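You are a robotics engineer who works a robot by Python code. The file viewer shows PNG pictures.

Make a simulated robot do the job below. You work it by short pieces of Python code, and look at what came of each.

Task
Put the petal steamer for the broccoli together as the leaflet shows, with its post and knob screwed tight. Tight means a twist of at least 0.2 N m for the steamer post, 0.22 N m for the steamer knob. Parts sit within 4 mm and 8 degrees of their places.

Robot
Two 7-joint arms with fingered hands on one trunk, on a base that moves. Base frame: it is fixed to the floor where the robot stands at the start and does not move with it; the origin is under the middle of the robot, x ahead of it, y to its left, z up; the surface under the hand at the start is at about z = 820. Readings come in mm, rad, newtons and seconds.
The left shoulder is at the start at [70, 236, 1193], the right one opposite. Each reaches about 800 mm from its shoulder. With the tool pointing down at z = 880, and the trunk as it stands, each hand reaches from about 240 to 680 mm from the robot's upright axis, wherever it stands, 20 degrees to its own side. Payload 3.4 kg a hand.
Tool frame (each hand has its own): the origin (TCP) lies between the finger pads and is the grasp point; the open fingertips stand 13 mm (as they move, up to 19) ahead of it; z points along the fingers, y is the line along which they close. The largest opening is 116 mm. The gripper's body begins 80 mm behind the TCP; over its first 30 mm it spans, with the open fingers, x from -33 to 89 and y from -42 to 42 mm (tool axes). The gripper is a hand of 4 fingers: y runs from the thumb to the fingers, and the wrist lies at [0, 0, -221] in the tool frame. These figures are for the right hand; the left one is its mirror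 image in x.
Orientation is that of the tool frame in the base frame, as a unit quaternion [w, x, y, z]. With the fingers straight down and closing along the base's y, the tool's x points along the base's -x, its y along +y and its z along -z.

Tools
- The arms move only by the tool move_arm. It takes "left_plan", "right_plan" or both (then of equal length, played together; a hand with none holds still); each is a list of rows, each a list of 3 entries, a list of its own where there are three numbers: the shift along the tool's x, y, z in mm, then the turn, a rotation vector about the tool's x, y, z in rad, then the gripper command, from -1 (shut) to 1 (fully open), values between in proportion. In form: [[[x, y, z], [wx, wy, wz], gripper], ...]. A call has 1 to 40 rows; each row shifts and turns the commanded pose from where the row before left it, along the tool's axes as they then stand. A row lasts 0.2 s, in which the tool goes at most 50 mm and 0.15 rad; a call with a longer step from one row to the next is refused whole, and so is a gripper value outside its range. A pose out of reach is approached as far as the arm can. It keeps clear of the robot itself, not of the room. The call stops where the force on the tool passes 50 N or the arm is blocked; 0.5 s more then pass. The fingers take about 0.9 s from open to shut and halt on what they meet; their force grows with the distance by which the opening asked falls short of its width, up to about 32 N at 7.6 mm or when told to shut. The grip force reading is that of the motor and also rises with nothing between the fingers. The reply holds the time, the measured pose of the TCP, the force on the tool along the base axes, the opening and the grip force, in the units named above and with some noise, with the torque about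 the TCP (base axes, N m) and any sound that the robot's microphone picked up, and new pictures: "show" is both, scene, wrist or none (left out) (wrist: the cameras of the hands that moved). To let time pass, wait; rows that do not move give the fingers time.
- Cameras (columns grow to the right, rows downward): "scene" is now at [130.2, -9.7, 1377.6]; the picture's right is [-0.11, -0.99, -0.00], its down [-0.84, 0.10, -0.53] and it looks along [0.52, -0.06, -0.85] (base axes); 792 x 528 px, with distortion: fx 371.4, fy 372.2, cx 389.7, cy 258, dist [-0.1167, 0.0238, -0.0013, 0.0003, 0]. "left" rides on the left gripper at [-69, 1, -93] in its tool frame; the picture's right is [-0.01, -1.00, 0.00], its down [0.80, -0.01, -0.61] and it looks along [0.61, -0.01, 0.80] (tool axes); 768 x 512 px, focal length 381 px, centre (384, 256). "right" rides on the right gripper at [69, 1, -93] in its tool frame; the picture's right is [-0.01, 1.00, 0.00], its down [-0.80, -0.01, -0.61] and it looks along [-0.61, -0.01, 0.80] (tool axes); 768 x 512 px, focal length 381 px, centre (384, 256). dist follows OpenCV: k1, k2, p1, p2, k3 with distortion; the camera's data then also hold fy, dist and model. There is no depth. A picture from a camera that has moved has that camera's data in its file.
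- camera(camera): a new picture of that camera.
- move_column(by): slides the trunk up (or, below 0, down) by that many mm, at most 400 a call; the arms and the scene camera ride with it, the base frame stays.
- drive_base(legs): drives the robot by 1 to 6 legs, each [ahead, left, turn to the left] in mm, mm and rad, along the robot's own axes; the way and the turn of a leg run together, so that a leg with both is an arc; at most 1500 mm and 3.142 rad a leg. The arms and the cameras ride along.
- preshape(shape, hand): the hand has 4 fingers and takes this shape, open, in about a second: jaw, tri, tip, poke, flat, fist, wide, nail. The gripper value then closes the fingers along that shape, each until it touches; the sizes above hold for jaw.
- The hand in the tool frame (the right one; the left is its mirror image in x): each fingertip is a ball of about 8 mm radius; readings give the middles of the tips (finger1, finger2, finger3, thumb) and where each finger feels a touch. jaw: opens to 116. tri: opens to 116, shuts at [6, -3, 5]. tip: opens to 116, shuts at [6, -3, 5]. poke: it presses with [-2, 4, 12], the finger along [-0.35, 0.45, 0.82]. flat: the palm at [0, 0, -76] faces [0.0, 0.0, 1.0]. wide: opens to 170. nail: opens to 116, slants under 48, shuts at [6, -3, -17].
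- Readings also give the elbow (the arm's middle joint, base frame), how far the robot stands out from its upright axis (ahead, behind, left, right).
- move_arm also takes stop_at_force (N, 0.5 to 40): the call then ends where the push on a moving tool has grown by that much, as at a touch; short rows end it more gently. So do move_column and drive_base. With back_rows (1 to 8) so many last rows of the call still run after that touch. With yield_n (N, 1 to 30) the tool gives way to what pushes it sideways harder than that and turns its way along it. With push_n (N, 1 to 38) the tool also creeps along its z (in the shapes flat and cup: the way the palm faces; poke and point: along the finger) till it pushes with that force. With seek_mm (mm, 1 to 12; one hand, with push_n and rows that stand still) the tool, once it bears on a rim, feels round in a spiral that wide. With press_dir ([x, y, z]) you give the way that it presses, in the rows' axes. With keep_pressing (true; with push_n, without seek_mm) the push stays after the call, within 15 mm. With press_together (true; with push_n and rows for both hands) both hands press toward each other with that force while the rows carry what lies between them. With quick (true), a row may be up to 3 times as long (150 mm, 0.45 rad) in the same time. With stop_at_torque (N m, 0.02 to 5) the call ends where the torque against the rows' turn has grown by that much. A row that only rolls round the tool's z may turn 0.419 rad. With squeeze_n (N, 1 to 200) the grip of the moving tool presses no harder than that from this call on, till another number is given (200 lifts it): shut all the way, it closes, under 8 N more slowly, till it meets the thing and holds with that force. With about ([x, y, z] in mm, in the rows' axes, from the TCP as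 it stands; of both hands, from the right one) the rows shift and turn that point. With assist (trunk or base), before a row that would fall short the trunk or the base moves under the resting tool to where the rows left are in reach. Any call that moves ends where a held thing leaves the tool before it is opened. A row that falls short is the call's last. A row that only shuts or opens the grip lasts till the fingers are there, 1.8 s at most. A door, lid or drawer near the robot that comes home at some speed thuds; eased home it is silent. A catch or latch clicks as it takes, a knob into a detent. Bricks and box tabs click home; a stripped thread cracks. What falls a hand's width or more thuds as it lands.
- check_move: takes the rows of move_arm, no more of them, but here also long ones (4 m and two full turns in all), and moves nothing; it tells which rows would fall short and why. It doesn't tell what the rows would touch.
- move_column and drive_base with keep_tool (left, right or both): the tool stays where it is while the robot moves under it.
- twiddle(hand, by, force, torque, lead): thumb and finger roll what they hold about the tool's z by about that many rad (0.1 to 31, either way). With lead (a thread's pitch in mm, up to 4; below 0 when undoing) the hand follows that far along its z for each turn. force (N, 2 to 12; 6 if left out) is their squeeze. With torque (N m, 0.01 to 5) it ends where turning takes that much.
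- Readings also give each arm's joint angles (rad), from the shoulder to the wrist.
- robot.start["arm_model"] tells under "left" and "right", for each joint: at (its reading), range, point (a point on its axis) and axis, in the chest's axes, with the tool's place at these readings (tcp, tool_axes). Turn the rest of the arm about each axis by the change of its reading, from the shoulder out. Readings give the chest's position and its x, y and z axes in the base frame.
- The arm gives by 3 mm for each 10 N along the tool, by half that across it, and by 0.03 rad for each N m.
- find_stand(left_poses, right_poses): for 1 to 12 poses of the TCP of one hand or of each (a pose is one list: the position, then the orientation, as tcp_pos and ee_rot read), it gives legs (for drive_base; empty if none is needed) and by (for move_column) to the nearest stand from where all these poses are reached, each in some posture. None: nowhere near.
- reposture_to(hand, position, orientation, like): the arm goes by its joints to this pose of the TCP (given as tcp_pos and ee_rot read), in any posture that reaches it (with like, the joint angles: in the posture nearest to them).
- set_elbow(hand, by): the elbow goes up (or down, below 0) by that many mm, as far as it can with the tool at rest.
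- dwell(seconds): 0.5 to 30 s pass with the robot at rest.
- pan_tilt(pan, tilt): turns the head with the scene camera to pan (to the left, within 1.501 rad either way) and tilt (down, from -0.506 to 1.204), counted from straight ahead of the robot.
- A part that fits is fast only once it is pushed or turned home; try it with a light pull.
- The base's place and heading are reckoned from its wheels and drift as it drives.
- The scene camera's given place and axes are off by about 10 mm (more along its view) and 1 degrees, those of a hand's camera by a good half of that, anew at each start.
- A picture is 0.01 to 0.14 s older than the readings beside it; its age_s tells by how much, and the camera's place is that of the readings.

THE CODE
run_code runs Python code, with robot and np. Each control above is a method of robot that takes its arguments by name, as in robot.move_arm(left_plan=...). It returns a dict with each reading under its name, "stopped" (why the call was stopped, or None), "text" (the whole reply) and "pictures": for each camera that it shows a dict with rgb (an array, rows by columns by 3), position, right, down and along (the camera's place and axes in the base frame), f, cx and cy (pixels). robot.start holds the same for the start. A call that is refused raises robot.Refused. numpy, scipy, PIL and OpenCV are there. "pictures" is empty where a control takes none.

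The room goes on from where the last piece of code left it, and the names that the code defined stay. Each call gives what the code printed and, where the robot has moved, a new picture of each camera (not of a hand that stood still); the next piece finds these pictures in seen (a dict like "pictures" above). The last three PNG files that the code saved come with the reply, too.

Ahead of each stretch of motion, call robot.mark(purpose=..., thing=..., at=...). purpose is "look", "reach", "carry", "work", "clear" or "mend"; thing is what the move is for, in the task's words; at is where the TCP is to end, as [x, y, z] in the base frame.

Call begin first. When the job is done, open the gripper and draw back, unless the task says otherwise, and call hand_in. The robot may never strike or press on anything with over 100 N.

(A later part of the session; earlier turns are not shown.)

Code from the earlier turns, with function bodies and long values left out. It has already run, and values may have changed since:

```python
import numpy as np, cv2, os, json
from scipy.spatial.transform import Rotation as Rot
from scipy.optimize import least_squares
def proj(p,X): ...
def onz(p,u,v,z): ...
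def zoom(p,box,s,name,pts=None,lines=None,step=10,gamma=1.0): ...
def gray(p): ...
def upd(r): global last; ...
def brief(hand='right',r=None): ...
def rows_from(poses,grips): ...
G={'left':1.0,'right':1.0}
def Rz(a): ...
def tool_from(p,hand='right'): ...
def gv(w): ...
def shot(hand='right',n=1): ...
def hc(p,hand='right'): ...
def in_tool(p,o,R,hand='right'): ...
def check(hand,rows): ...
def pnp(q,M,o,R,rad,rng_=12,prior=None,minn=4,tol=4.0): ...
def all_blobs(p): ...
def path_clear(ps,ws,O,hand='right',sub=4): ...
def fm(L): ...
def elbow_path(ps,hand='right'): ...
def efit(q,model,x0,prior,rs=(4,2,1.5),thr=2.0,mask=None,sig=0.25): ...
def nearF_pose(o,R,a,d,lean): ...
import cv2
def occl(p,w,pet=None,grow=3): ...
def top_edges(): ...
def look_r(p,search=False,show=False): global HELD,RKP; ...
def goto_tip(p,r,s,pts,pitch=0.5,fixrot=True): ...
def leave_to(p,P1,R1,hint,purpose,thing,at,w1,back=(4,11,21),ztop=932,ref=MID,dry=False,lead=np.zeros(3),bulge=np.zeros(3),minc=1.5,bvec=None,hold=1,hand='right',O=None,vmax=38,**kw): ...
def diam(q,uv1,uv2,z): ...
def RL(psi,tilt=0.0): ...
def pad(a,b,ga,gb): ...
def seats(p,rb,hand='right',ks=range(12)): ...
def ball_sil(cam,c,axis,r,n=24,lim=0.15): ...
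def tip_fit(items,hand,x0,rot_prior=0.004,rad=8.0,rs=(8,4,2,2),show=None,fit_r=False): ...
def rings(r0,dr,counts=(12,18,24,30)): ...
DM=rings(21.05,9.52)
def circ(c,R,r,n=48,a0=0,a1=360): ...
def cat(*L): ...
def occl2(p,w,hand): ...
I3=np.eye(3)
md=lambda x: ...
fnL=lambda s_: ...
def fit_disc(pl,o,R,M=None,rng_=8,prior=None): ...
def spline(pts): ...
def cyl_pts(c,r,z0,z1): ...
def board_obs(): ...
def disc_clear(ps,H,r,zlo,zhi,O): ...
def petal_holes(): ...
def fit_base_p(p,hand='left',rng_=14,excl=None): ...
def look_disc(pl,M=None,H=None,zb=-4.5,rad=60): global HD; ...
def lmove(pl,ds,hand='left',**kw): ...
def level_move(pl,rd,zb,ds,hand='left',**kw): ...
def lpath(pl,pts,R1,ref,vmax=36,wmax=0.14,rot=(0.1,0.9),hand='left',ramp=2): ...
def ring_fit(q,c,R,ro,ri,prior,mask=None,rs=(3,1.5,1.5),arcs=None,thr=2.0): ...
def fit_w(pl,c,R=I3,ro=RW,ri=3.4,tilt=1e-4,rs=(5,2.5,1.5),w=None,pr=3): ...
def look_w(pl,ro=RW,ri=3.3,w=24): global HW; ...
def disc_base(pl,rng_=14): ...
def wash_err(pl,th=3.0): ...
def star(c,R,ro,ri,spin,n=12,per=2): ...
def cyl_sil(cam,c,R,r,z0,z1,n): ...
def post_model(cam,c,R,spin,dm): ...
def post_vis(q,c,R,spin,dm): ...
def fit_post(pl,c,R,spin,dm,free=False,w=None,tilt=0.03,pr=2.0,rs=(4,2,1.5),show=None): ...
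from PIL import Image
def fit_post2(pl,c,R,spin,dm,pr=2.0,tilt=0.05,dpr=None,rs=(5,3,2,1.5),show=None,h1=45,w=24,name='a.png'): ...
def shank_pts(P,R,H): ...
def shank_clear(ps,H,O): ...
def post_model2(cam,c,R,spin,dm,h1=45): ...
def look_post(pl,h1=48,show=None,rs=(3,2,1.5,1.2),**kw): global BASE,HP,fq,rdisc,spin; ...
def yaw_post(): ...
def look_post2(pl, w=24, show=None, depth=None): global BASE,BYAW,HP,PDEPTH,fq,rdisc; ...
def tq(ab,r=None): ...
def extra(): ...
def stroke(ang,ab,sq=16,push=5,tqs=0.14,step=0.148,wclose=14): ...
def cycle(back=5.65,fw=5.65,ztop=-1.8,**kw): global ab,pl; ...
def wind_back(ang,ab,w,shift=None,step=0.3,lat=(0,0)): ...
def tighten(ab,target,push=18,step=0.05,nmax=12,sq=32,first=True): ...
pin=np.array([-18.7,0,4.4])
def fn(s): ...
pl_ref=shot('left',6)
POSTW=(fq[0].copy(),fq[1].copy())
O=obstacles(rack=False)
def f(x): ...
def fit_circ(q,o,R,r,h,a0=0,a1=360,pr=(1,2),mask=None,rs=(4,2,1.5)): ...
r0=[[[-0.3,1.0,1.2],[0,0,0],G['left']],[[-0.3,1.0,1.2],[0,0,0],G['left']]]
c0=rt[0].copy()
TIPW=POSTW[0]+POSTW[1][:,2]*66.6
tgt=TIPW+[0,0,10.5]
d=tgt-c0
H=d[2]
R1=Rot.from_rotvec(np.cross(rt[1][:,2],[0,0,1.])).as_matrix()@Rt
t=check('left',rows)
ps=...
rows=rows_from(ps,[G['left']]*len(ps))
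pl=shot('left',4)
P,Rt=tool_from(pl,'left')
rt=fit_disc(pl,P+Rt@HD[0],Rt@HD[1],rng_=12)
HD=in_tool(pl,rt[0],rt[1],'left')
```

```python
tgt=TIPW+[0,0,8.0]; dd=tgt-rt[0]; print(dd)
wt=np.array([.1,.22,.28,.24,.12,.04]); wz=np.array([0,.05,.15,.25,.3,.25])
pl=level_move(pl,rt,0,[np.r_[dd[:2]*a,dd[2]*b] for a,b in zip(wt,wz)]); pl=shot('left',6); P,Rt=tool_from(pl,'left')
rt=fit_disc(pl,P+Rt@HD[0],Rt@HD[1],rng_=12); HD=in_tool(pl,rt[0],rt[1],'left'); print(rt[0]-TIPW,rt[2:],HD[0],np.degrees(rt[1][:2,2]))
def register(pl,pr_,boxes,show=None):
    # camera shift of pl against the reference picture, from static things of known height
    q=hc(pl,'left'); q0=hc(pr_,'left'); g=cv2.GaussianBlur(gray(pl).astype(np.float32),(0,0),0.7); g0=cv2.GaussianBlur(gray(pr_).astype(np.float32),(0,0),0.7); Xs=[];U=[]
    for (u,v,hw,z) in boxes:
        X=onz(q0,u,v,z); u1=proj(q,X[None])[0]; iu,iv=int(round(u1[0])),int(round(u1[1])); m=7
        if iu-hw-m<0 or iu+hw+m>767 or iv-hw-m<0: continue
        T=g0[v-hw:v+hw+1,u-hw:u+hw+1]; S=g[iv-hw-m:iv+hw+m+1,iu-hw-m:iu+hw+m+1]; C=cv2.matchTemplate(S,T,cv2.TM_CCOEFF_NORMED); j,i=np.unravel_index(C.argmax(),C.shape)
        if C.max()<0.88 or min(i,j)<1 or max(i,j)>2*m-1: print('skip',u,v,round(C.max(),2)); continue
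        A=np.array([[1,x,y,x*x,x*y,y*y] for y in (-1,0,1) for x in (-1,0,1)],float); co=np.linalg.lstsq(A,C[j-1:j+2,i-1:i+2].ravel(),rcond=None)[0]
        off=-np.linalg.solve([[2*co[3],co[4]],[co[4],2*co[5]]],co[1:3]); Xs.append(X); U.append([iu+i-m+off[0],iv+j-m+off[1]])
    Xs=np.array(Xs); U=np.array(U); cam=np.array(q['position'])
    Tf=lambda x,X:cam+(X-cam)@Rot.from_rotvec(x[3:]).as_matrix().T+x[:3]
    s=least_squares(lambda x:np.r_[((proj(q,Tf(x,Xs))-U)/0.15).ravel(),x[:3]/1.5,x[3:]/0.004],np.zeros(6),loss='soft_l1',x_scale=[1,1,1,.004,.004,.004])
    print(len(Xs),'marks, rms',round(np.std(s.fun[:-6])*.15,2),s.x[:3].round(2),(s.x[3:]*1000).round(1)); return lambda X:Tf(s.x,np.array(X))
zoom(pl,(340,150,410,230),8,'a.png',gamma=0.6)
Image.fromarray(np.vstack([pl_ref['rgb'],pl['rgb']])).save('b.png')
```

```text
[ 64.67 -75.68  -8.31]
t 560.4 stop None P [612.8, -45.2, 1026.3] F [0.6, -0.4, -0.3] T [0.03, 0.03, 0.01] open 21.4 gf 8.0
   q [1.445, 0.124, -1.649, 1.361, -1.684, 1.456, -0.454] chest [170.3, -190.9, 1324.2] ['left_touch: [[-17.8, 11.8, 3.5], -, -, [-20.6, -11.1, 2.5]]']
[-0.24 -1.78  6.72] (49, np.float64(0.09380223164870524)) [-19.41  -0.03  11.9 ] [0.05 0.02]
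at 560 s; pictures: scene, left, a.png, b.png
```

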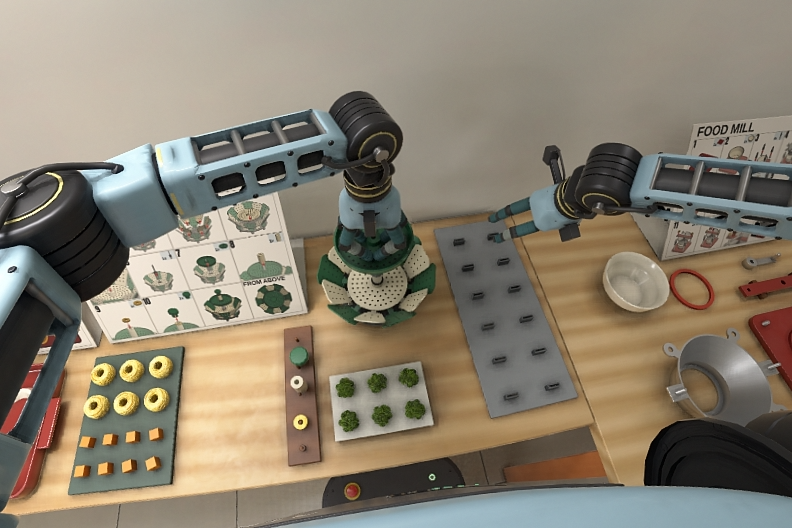

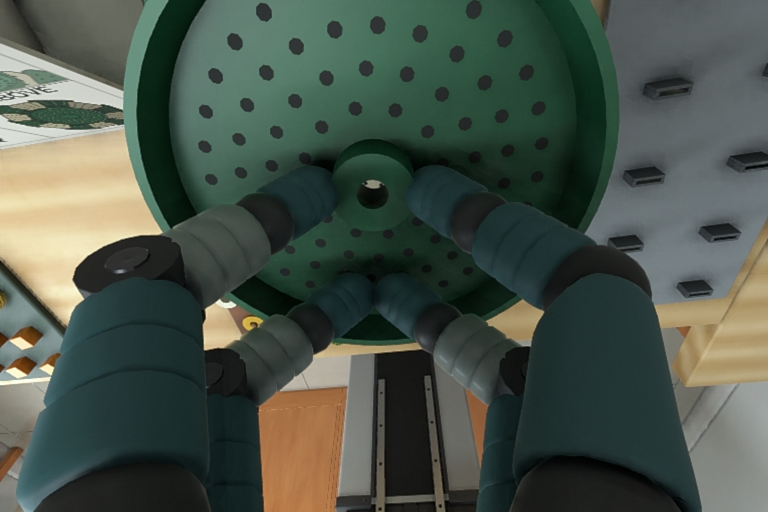

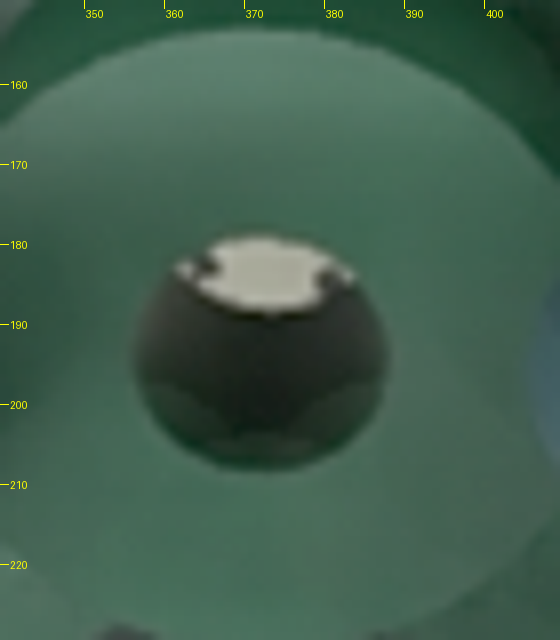

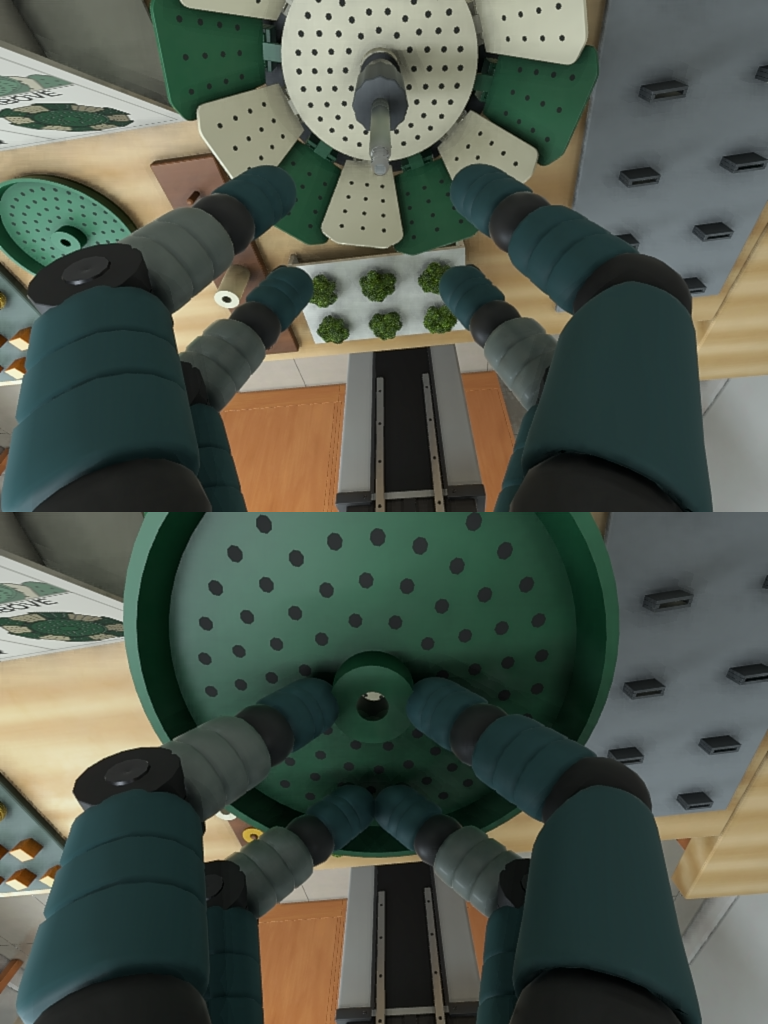

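```python
boxes=[(663,90,26,830),(640,176,22,830),(740,161,19,830),(712,231,22,830),(40,118,14,850),(95,118,14,850),(30,90,14,890),(22,338,9,840),(382,455,14,350),(432,450,14,350),(298,387,9,0),(745,377,12,820)]
Tf=register(pl,pl_ref,boxes); print('tray-tip',rt[0]-Tf(TIPW))
q=hc(pl,'left'); q0=hc(pl_ref,'left'); B=all_blobs(q0)
for u in ((366.5,184),(382,186)):
    b=B[np.argmin(np.linalg.norm(B[:,:2]-u,axis=1))]; X=onz(q0,b[0],b[1],878); print(b,proj(q,Tf(X)[None]),proj(q,X[None]))
```

```text
10 marks, rms 0.59 [ 0.5  -0.95  0.23] [ 1.7 -4.6  2.2]
tray-tip [-1.28 -0.91  6.73]
[366.59 184.32   1.78] [[365.23 182.84]] [[363.54 184.89]]
[381.83 185.98   1.78] [[380.68 184.57]] [[378.96 186.65]]
at 560 s; pictures: none, as the robot has not moved
```

```python
robot.mark(purpose='carry',thing='green tray',at=(P+[1.3,0.9,-71]).tolist())
pl=lmove(pl,[[0.7,0.5,-0.8],[0.6,0.4,-1.2]]+[[0,0,-2.5]]*2+[[0,0,-3.5]]*4,stop_at_force=2.5); P,Rt=tool_from(pl,'left')
rt=fit_disc(pl,P+Rt@HD[0],Rt@HD[1],rng_=12); HD=in_tool(pl,rt[0],rt[1],'left'); print(rt[0]-TIPW,rt[2:],HD[0],np.degrees(rt[1][:2,2]))
zoom(pl,(320,130,430,250),6,'a.png',gamma=0.6)
```

```text
t 562.5 stop None P [615.6, -43.5, 1003.1] F [-0.4, -0.2, 0.3] T [0.0, 0.01, -0.01] open 21.4 gf 8.4
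   q [1.41, 0.113, -1.674, 1.328, -1.709, 1.417, -0.469] chest [170.3, -190.9, 1324.2] ['left_touch: [[-17.5, 12.1, 3.8], -, -, [-19.5, -10.5, 3.1]]']
[  0.77   0.02 -14.81] (50, np.float64(0.10144936905026432)) [-19.44   0.08  11.88] [-0.27 -0.13]
at 562 s; pictures: scene, left, a.png
```

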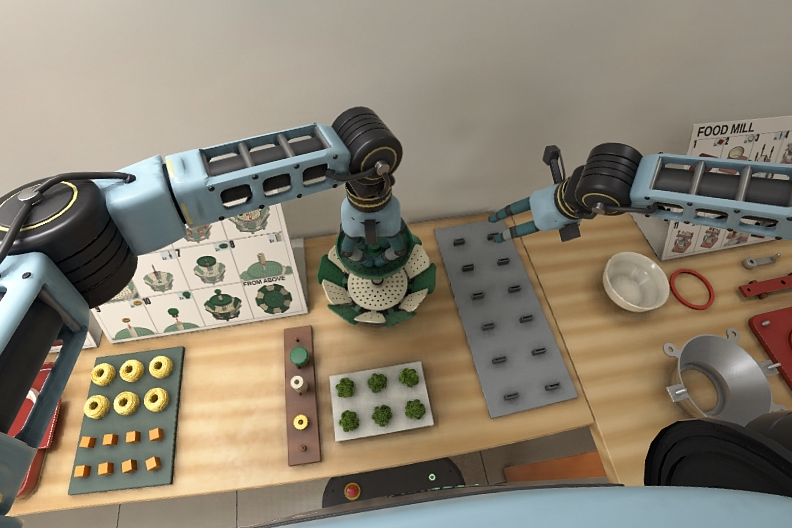

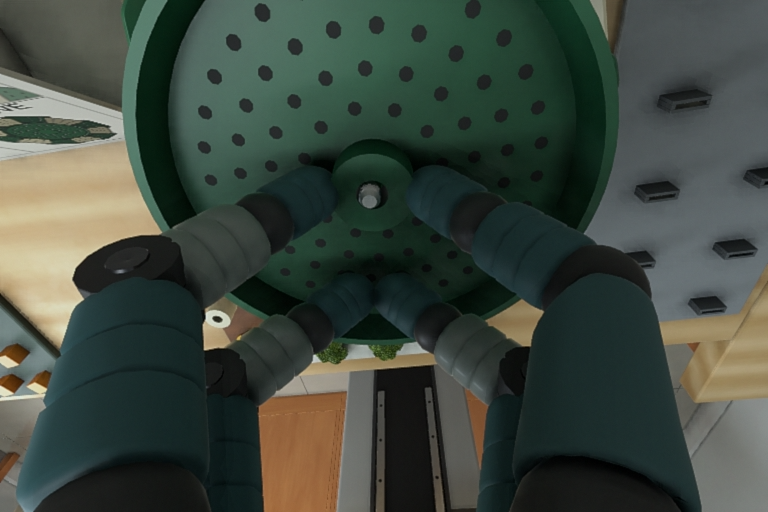

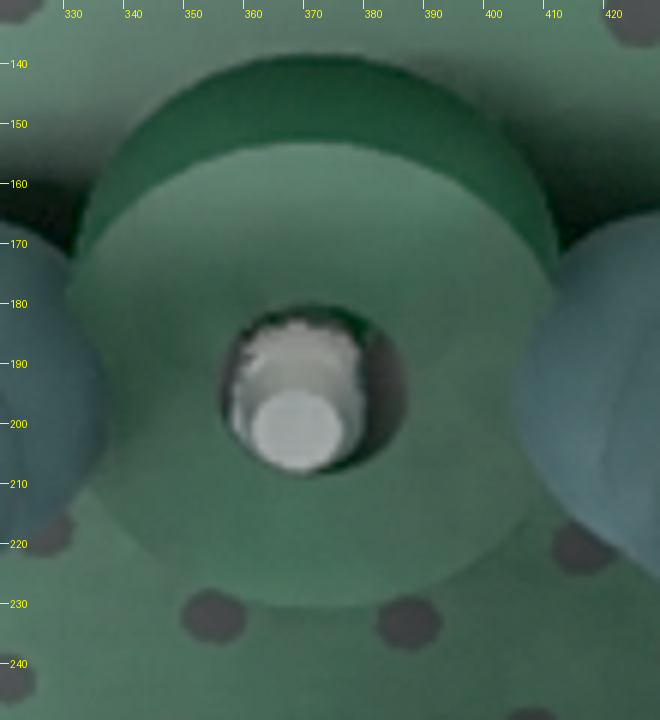

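```python
pl=lmove(pl,[Rt@np.array([0,0.4,0])+[0,0,-4.5]]+[[0,0,-5]]*8+[[0,0,-2]]*5,stop_at_force=3); P,Rt=tool_from(pl,'left')
rt=fit_disc(pl,P+Rt@HD[0],Rt@HD[1],rng_=12); HD=in_tool(pl,rt[0],rt[1],'left'); print(rt[0]-POSTW[0],rt[2:],HD[0],np.degrees(rt[1][:2,2]))
q=hc(pl,'left'); zoom(pl,(300,130,450,420),3.5,'a.png',gamma=0.6,pts=proj(q,np.r_[circ(rt[0]+rt[1][:,2]*(66.6-2.5),I3,2,12)[0],circ(rt[0]+rt[1][:,2]*(54.4-2.5),I3,4,12)[0]]))
```

```text
t 565.7 stop stopped in row 14 (left hand): the force on the tool changed by as much as was asked; the commanded pose now lies on the row's line, as far along as the tool got P [616.5, -43.6, 957.3] F [-0.8, 1.9, 0.2] T [-0.02, -0.03, -0.01] open 19.0 gf 8.4
   q [1.332, 0.082, -1.724, 1.25, -1.759, 1.335, -0.494] chest [170.1, -190.8, 1324.1] ['left_touch: [[-18.0, 12.1, 4.2], -, -, [-20.1, -11.6, 3.9]]']
[1.18 0.21 2.74] (48, np.float64(0.08750139643721498)) [-19.19  -0.02  12.25] [ 0.36 -0.78]
at 566 s; pictures: scene, left, a.png
```

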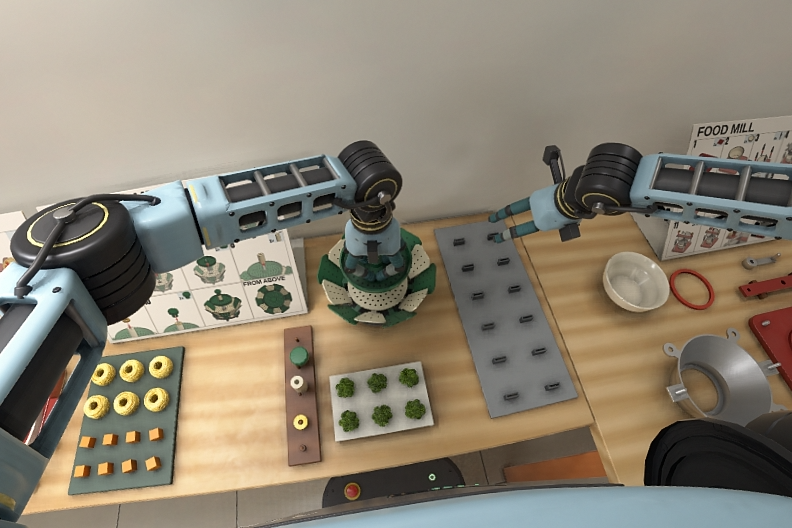

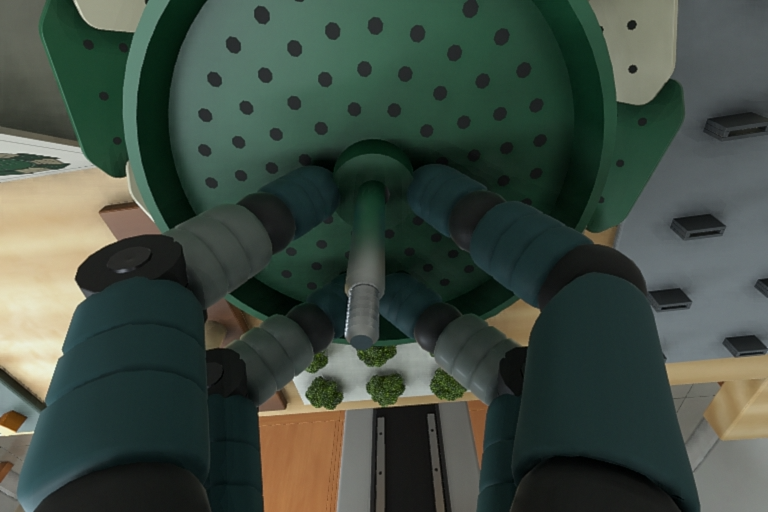

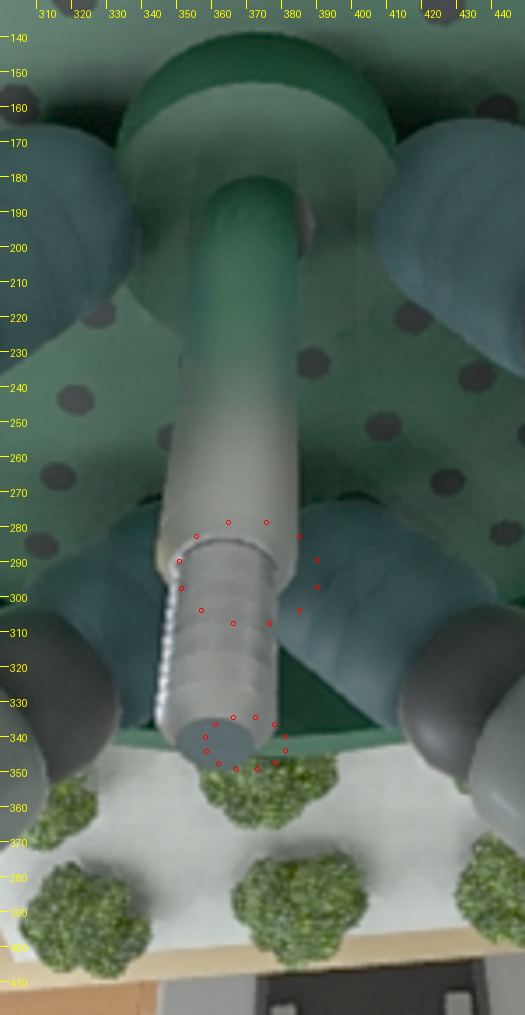

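```python
TRAYW=(rt[0].copy(),rt[1].copy()); P,Rt=tool_from(pl,'left'); p0=P+Rt@pin; R1=RL(np.radians(15))
O['tray']=np.concatenate([circ(TRAYW[0]+[0,0,z],I3,r,n)[0] for r,z,n in ((65,11,72),(65,-3,72),(59,11,72),(12.2,10.7,16))])
sp_=np.array([412,50,870.]); d=sp_-p0; d[2]=0; up=TIPW[2]+18-p0[2]
ps=[(P,Rt)]*2+lpath(pl,[p0+[0,0,25],p0+0.02*d+[0,0,up-12],p0+0.14*d+[0,0,up],p0+0.45*d+[0,0,up-14],p0+0.82*d+[0,0,-5],sp_+[0,0,26]],R1,pin,vmax=38,ramp=2)
print(fm(path_clear(ps[2:],42,O,'left'))); G['left']=gv(42); rows=rows_from(ps,[G['left']]*len(ps)); t=check('left',rows); print(len(rows),t[:60])
pc=path_clear(ps[2:],42,O,'left')
if 'short' not in t and pc[0][0]>4:
    robot.mark(purpose='clear',thing='green tray',at=ps[7][0].tolist())
    robot.mark(purpose='reach',thing='cream spacer',at=ps[-1][0].tolist())
    upd(robot.move_arm(left_plan=rows)); brief('left'); shot('left'); pl=shot('left',4); zoom(pl,(280,20,480,260),4,'a.png',gamma=0.7)
```

```text
[(0.2, 'tray', 'f3.tip', 0.0), (10.8, 'post', 'th.tip', 0.0), (19.3, 'spacer', 'th.tip', 12.0), (45.4, 'knob', 'f1.tip', 12.0), (58.1, 'P9', 'f3.nail', 0.0)]
14 every row is in reach
left fingertips at the last pose, as n
at 566 s; pictures: scene
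```

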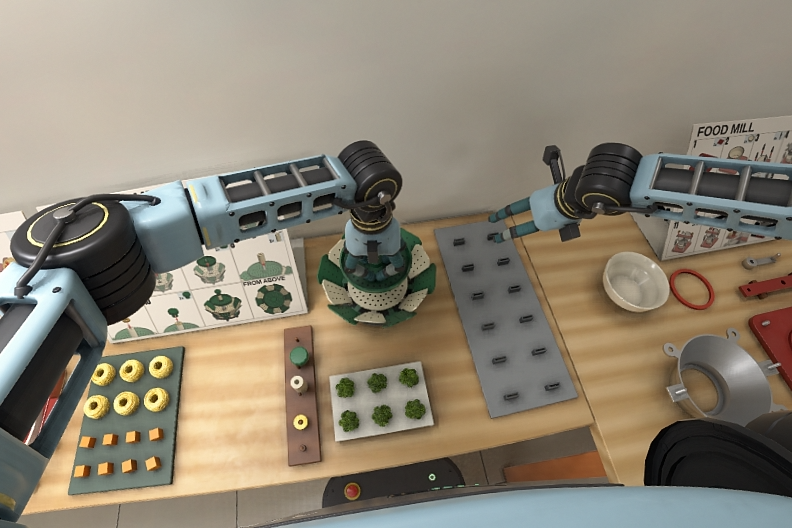

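```python
psm=lpath(pl,[p0+[0,0,25],p0+0.02*d+[0,0,up-12],p0+0.14*d+[0,0,up],p0+0.45*d+[0,0,up-14],p0+0.82*d+[0,0,-5],sp_+[0,0,26]],R1,pin,vmax=38,ramp=2)
print(fm(path_clear(psm,[33,33,33,42],O,'left')))
robot.mark(purpose='clear',thing='green tray',at=psm[4][0].tolist())
upd(robot.move_arm(left_plan=[[[0,0,0],[0,0,0],gv(33)]])); brief('left')
rows=rows_from(psm,[gv(33)]*2+[gv(40)]*len(psm)); G['left']=gv(40)
robot.mark(purpose='reach',thing='cream spacer',at=psm[-1][0].tolist())
upd(robot.move_arm(left_plan=rows)); brief('left'); shot('left'); pl=shot('left',4); zoom(pl,(280,0,480,260),4,'a.png',gamma=0.7)
```

```text
[(2.6, 'tray', 'f3.tip', 0.0), (7.4, 'post', 'th.tip', 0.0), (19.3, 'spacer', 'th.tip', 12.0), (45.4, 'knob', 'f1.tip', 12.0), (61.1, 'P9', 'f3.nail', 0.0)]
t 566.9 stop None P [616.7, -43.7, 957.5] F [-0.3, -0.9, -0.2] T [0.04, -0.02, -0.02] open 33.3 gf 0.1
   q [1.332, 0.082, -1.724, 1.25, -1.758, 1.335, -0.494] chest [170.4, -192.2, 1323.7] []
t 570.5 stop None P [391.4, 44.0, 899.2] F [-0.4, 0.1, -0.4] T [-0.03, -0.01, 0.02] open 40.9 gf 0.0
   q [1.215, 0.792, -1.953, 2.175, -2.173, 1.225, -0.154] chest [169.4, -190.4, 1323.6] []
at 571 s; pictures: scene, left, a.png
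```

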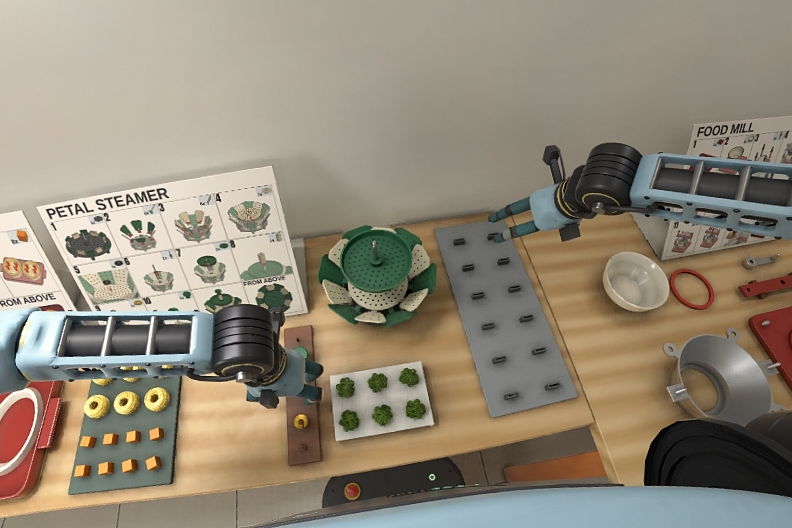

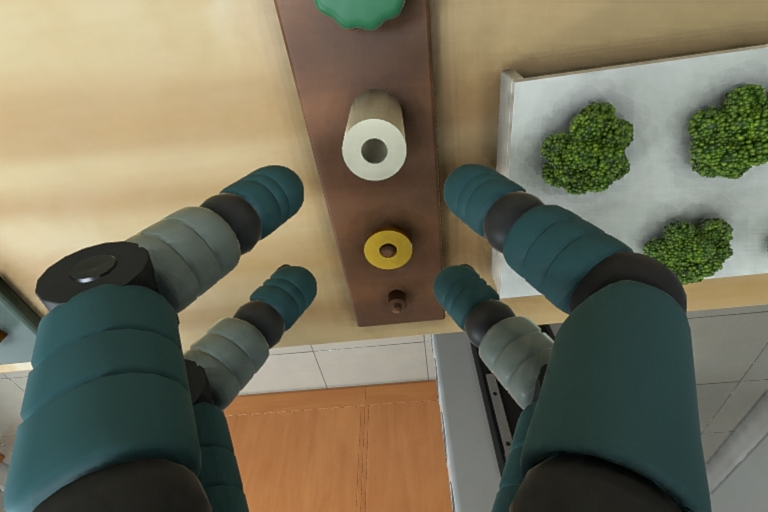

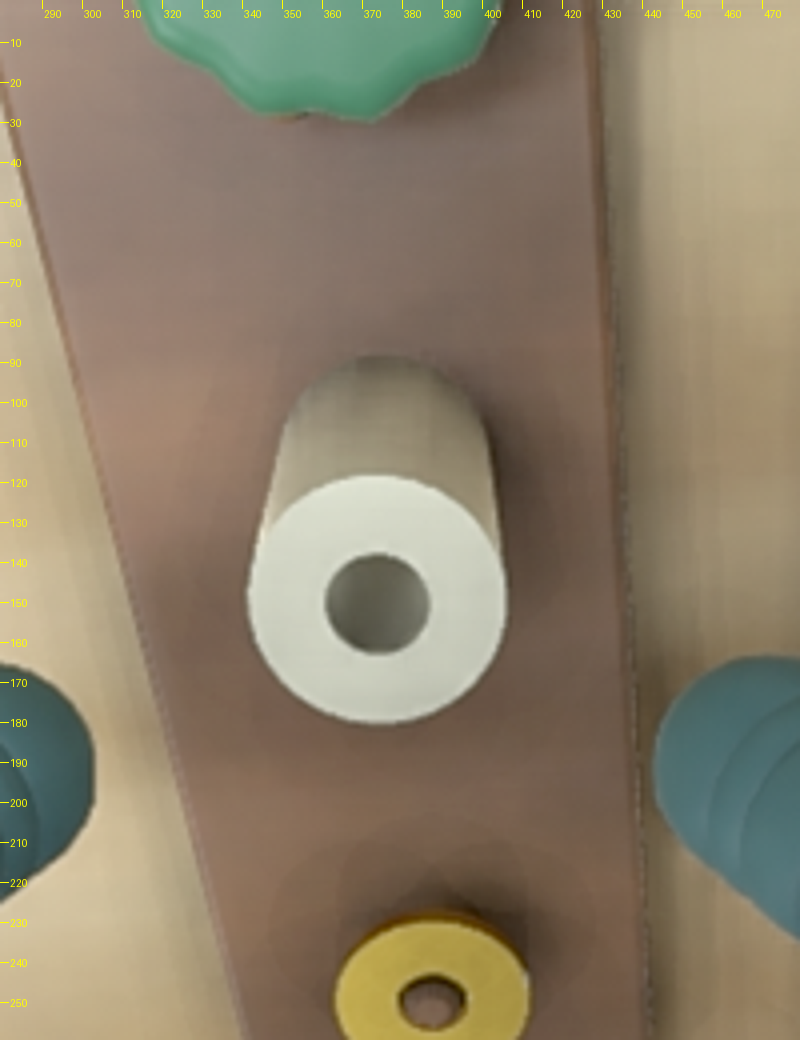

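```python
def cyl_model(cam,c,R,dm):
    ro,ri,L=dm; v=R.T@(cam-c); az=np.degrees(np.arctan2(v[1],v[0])); ax=R[:,2]
    return cat(circ(c,R,ro,48),circ(c,R,ri,24),cyl_sil(cam,c,R,ro,-L,0,10),circ(c-L*ax,R,ro,15,az-65,az+65))
def fit_cyl(pl,c,R,dm,pr=2,tilt=0.03,dpr=(1e-4,)*3,rs=(5,3,2,1.5),w=24,show=None):
    q=hc(pl,'left'); mk=occl2(pl,w,'left'); md=lambda x:cyl_model(q['position'],c+x[:3],Rot.from_rotvec([x[3],x[4],0]).as_matrix()@R,dm+x[5:])
    x,n_,rms,uv=efit(q,md,np.zeros(8),np.r_[[pr]*3,tilt,tilt,dpr],rs=rs,mask=mk,thr=1.5)
    if show: zoom(pl,show,4,'a.png',gamma=0.7,pts=proj(q,md(x)[0]))
    return c+x[:3],Rot.from_rotvec([x[3],x[4],0]).as_matrix()@R,dm+x[5:],n_,rms
q=hc(pl,'left'); q0=hc(pl_ref,'left')
zoom(pl_ref,(200,255,270,320),8,'b.png',gamma=0.7)
for z in (866,870,874):
    fs=fit_cyl(pl,onz(q,373.8,150,z),I3,np.array([11.2,4.5,38.]),pr=[0.01][0] if False else 0.5,tilt=0.003,dpr=(.5,.3,5),w=41,rs=(8,5,3,2,1.5)); print(z,fs[0],fs[2:],proj(q0,fs[0][None]))
fs=fit_cyl(pl,onz(q,373.8,150,870),I3,np.array([11.2,4.5,38.]),pr=4,tilt=0.003,dpr=(.5,1e-3,5),w=41,rs=(8,5,3,2,1.5),show=(300,60,450,200)); print(fs)
```

```text
866 [411.61  50.   866.11] (array([11.26,  4.56, 38.08]), 105, 0.197675877378667) [[227.93 296.85]]
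870 [413.2   50.32 870.07] (array([10.91,  4.42, 36.91]), 105, 0.19764126704609075) [[226.22 298.6 ]]
874 [414.79  50.65 874.04] (array([10.56,  4.28, 35.73]), 105, 0.19762380327998233) [[224.46 300.4 ]]
(array([412.28,  50.13, 867.77]), array([[ 1.,  0., -0.],
       [ 0.,  1.,  0.],
       [ 0., -0.,  1.]]), array([11.11,  4.5 , 37.59]), 105, 0.19770044024529096)
at 571 s; pictures: b.png, a.png
```

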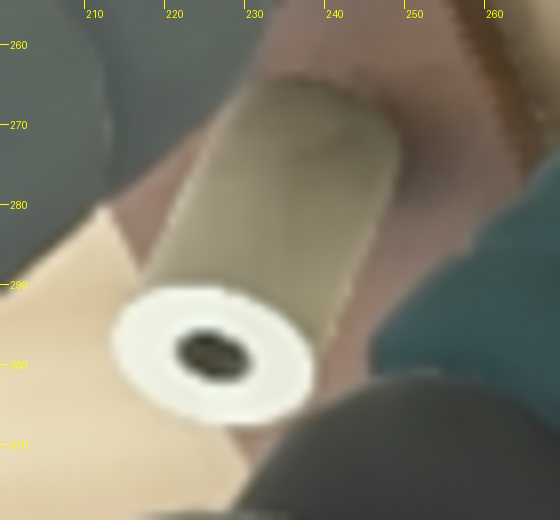

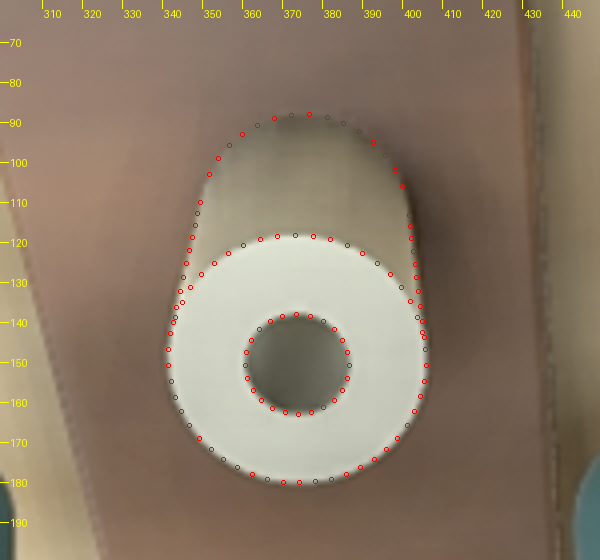

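```python
SD=np.array([11.03,4.47,37.3]); fs=fit_cyl(pl,fs[0],I3,SD,tilt=0.003,w=41); P,Rt=tool_from(pl,'left')
G['left']=gv(32); dd=fs[0]-(P+Rt@np.array([-18.8,0,-2.8])); print(fs[0],dd)
robot.mark(purpose='reach',thing='cream spacer',at=(P+dd).tolist())
pl=lmove(pl,[dd*[.5,.5,.25],dd*[.4,.4,.4],dd*[.1,.1,.25],dd*[0,0,.1]])
fs=fit_cyl(pl,fs[0],I3,SD,tilt=0.003,w=32,rs=(10,6,3,2,1.5),show=(300,90,450,250)); HS=in_tool(pl,fs[0],fs[1],'left'); print(fs[0],fs[3:],HS[0])
```

```text
[412.65  50.21 868.7 ] [  1.29   0.41 -33.74]
t 571.8 stop None P [393.4, 44.7, 866.6] F [-0.1, 0.3, -0.4] T [0.01, -0.02, 0.01] open 30.3 gf 0.0
   q [1.152, 0.749, -1.976, 2.073, -2.224, 1.166, -0.166] chest [169.5, -190.5, 1323.6] []
[412.08  49.89 868.74] (107, 0.1769760673133926) [-18.95   0.56  -2.52]
at 572 s; pictures: scene, left, a.png
```

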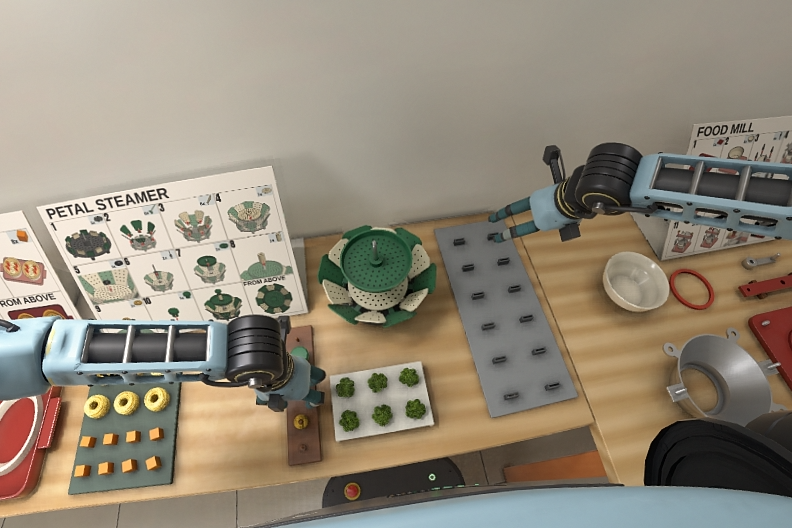

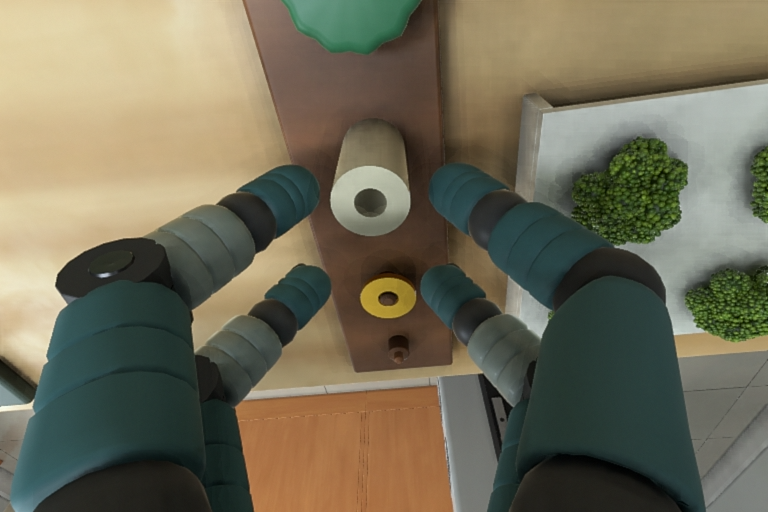

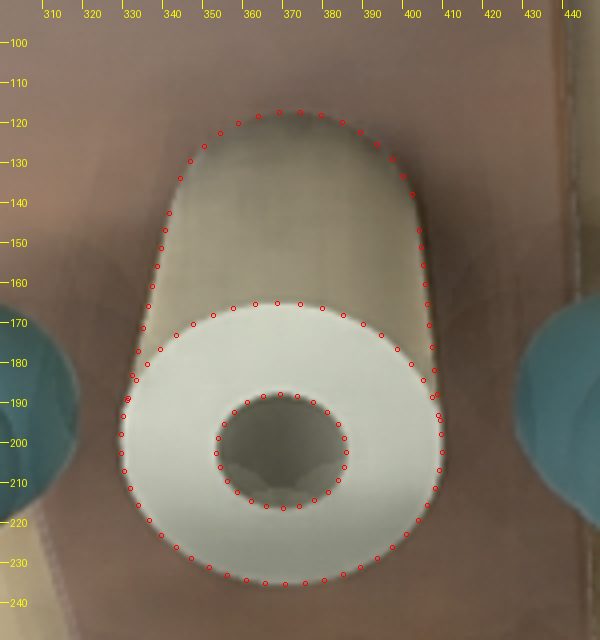

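```python
G['left']=gv(12); upd(robot.move_arm(left_plan=[[[0,0,0],[0,0,0],G['left']]],squeeze_n=7)); brief('left')
pl=shot('left',3); fs=fit_cyl(pl,fs[0],I3,SD,w=21,rs=(5,3,2,1.5)); HS=in_tool(pl,fs[0],fs[1],'left'); print(fs[0],np.degrees(fs[1][:2,2]),fs[3:],HS[0])
P,Rt=tool_from(pl,'left'); refb=HS[0]-SD[2]*HS[1][:,2]; b0=P+Rt@refb; tgt=TIPW+[1,0,9]; d=tgt-b0; H=d[2]; d[2]=0
R1=Rot.from_rotvec(np.cross(fs[1][:,2],[0,0,1.])).as_matrix()@Rt
ps=lpath(pl,[b0+[0,0,18],b0+[0,0,40],b0+0.1*d+[0,0,95],b0+0.35*d+[0,0,H-25],b0+0.7*d+[0,0,H+6],tgt],R1,refb,vmax=30,ramp=3,rot=(0.3,0.9))
O2=dict(O); O2.pop('spacer'); print(disc_clear(ps,(refb,),11.2,0,38,O2),fm(path_clear(ps,21,O2,'left')))
rows=rows_from(ps,[G['left']]*len(ps)); t=check('left',rows); print(len(rows),t[:200],elbow_path(ps,'left')[0])
```

```text
t 573.2 stop None P [393.3, 44.9, 866.6] F [-0.4, 0.4, -0.3] T [0.03, 0.0, 0.01] open 14.9 gf 7.2
   q [1.152, 0.749, -1.977, 2.075, -2.224, 1.166, -0.166] chest [169.5, -190.4, 1323.6] ['left_touch: [[-18.4, 10.6, 4.2], -, -, [-17.7, -10.3, 4.3]]']
[412.07  49.85 869.67] [-0.22 -0.03] (84, 0.1902704680554554) [-18.97   0.33  -3.45]
[(9.6, 'post', 15), (22.7, 'knob', 0), (62.2, 'tray', 15), (84.5, 'P6', 6.7), (95.3, 'P7', 7.7), (100.1, 'P5', 7.7)] [(26.5, 'knob', 'f1.tip', 0.0), (31.7, 'post', 'f1.tip', 15.0), (81.1, 'tray', 'th.nail', 15.0), (81.6, 'P6', 'cam', 0.0), (93.2, 'P5', 'cam', 0.0)]
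15 every row is in reach
left fingertips at the last pose, as now bent (base frame): [[630.0, -24.0, 1047.0], [595.0, -43.0, 1051.0], [599.0, -57.0, 1051.0], [638.0, -54.0, 1047.0]] [ 1.48  0.11 -1.62  1.33 -1.64  1.5  -0.47]
at 573 s; pictures: scene, left
```

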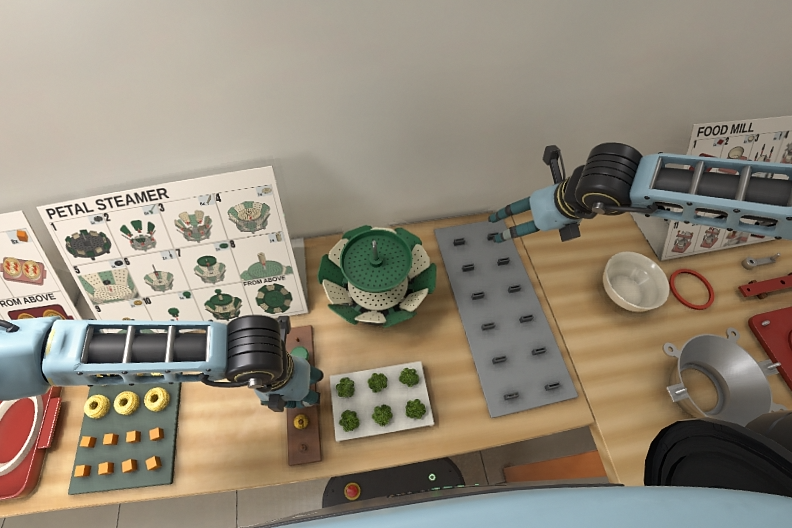

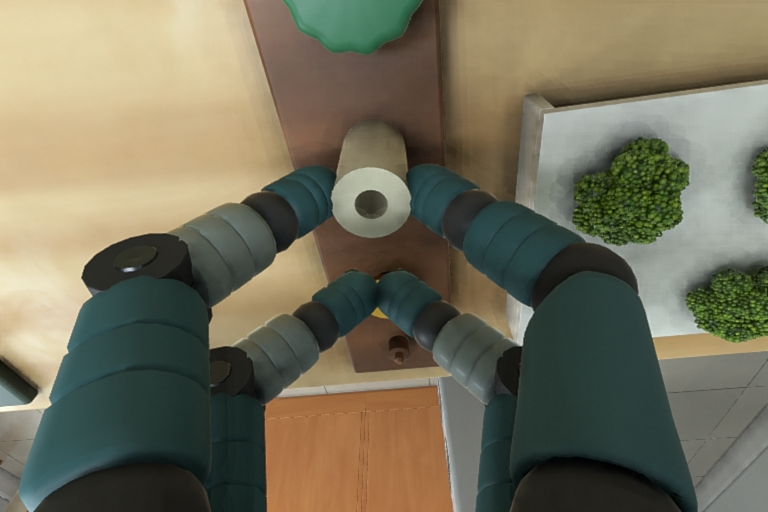

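```python
robot.mark(purpose='carry',thing='cream spacer',at=ps[-1][0].tolist())
upd(robot.move_arm(left_plan=rows)); brief('left'); shot('left'); pl=shot('left',4)
def look_tray(pl):
    global TRAYW
    q=hc(pl,'left'); best=None
    for dy in (0,-3,3,-6,6,-10,10,-15,-20,-25):
        r_=pnp(q,DM,TRAYW[0],Rz(np.radians(dy))@TRAYW[1],1.6,rng_=14,tol=3.0,prior=np.array([5,5,5,.03,.03,.1]))
        if r_ is not None and (best is None or r_[2]>best[2]): best=r_
    TRAYW=best[:2]; print('tray',best[0].round(2),'tilt',np.degrees(best[1][:2,2]).round(2),'yaw',round(np.degrees(np.arctan2(best[1][1,0],best[1][0,0])),1),best[2]); return best
def look_sp(pl,show=None):
    global fs,HS
    P,Rt=tool_from(pl,'left'); fs=fit_cyl(pl,P+Rt@HS[0],Rt@HS[1],SD,w=21,rs=(5,3,2,1.5),show=show); HS=in_tool(pl,fs[0],fs[1],'left'); tr=look_tray(pl)
    e=fs[0]-SD[2]*fs[1][:,2]-(tr[0]+[0,0,63.9]); print('spacer in tool',HS[0].round(2),'tilt',np.degrees(fs[1][:2,2]).round(2),fs[3:],'bottom-tip',e.round(2)); return e
e=look_sp(pl,show=(300,40,450,250))
```

```text
t 576.8 stop None P [614.7, -45.5, 1050.0] F [-0.3, 0.0, 0.2] T [0.02, 0.02, -0.02] open 14.8 gf 7.7
   q [1.492, 0.124, -1.625, 1.365, -1.634, 1.494, -0.452] chest [170.2, -191.1, 1322.3] ['left_touch: [[-18.8, 11.2, 4.3], -, -, [-18.4, -9.0, 4.0]]']
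tray [634.58 -38.25 942.36] tilt [-0.18 -0.03] yaw -2.2 55
spacer in tool [-19.17   0.75  -3.4 ] tilt [-0.47  0.7 ] (82, 0.15248994024731985) bottom-tip [-0.54 -2.17  9.14]
at 577 s; pictures: scene, left, a.png
```

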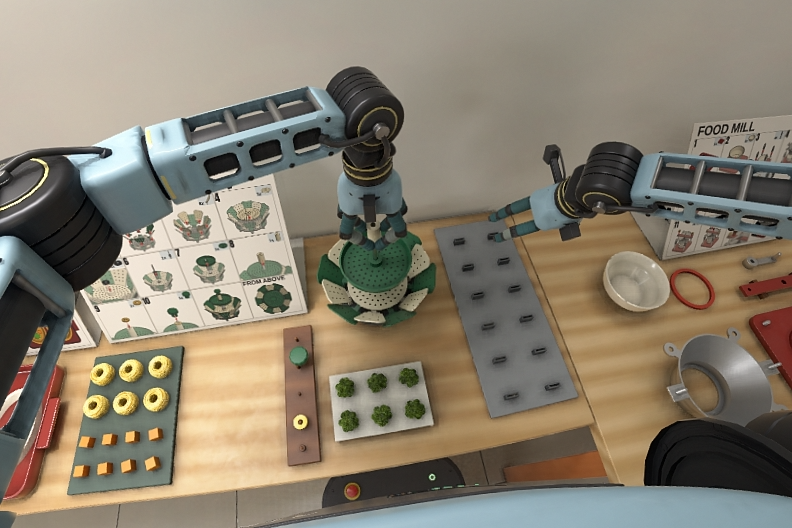

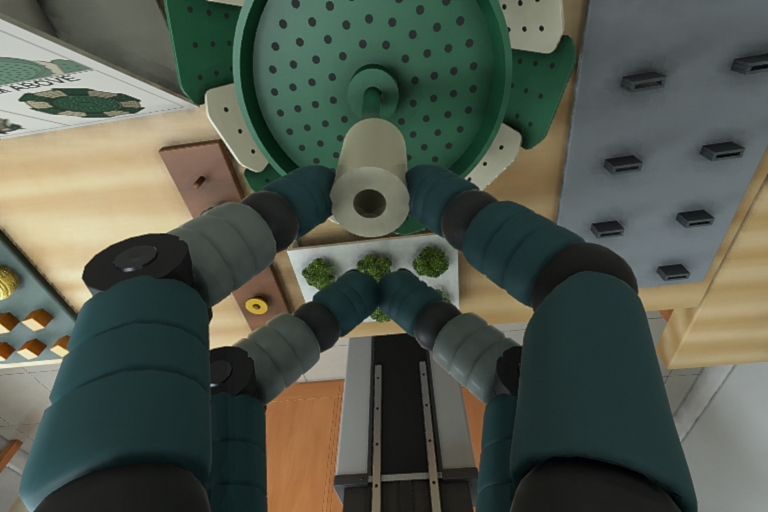

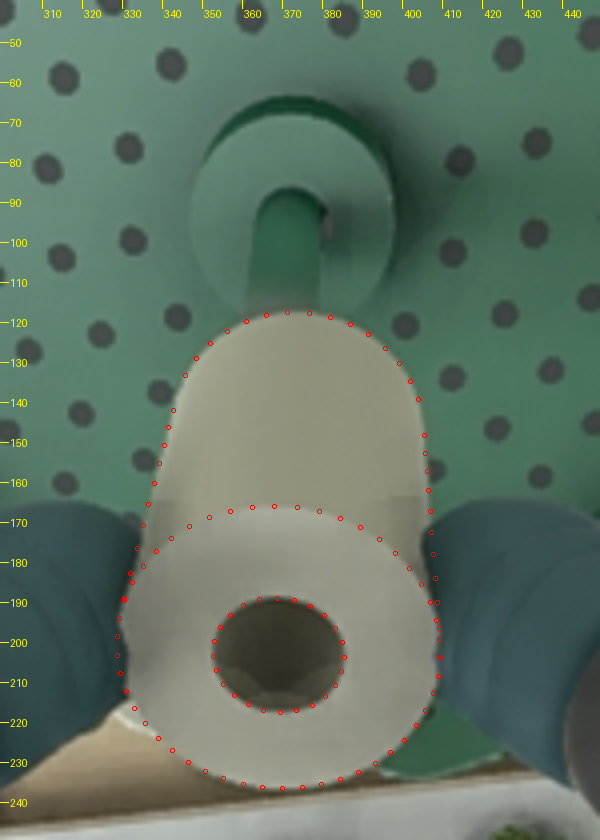

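```python
TIP_OFF=np.array([-0.3,0.4,0]); dd=-(e-TIP_OFF)+[0,0,3.0]
pl=level_move(pl,(fs[0],fs[1]),-SD[2],[dd*[.6,.6,.4],dd*[.4,.4,.6]]); e=look_sp(pl)-TIP_OFF; print(e)
if np.hypot(*e[:2])<1.6:
    pl=lmove(pl,[[-e[0]*.6,-e[1]*.6,-1.2],[-e[0]*.4,-e[1]*.4,-1.8]]+[[0,0,-2.5]]*2+[[0,0,-3.5]]*4+[[0,0,-5]]*6+[[0,0,-2]]*4,stop_at_force=2.5); e=look_sp(pl,show=(300,60,450,280))
```

```text
t 578.6 stop None P [615.0, -42.0, 1044.8] F [0.0, 0.2, -0.3] T [-0.02, 0.04, 0.01] open 14.8 gf 7.2
   q [1.485, 0.12, -1.634, 1.347, -1.634, 1.496, -0.464] chest [170.2, -191.1, 1322.3] ['left_touch: [[-19.8, 11.1, 4.5], -, -, [-17.8, -9.0, 4.2]]']
tray [635.25 -37.99 942.53] tilt [-0.09  0.02] yaw -2.2 54
spacer in tool [-19.15   0.74  -3.37] tilt [0.13 0.39] (83, 0.1695748502499596) bottom-tip [-0.59  1.2   3.7 ]
[-0.29  0.8   3.7 ]
t 582.8 stop stopped in row 18 (left hand): the force on the tool changed by as much as was asked; the commanded pose now lies on the row's line, as far along as the tool got P [615.6, -42.3, 988.8] F [-1.3, -0.1, 0.6] T [-0.04, -0.03, -0.02] open 14.4 gf 7.3
   q [1.396, 0.091, -1.695, 1.279, -1.696, 1.401, -0.487] chest [170.2, -191.1, 1322.3] ['left_touch: [[-19.0, 10.9, 3.7], -, -, [-18.2, -9.1, 5.1]]']
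tray [633.89 -38.55 942.53] tilt [0.14 0.04] yaw -2.2 51
spacer in tool [-19.     0.29  -3.5 ] tilt [ 0.32 -0.22] (76, 0.32976008601341006) bottom-tip [ -0.02   0.89 -52.04]
at 583 s; pictures: scene, left, a.png
```

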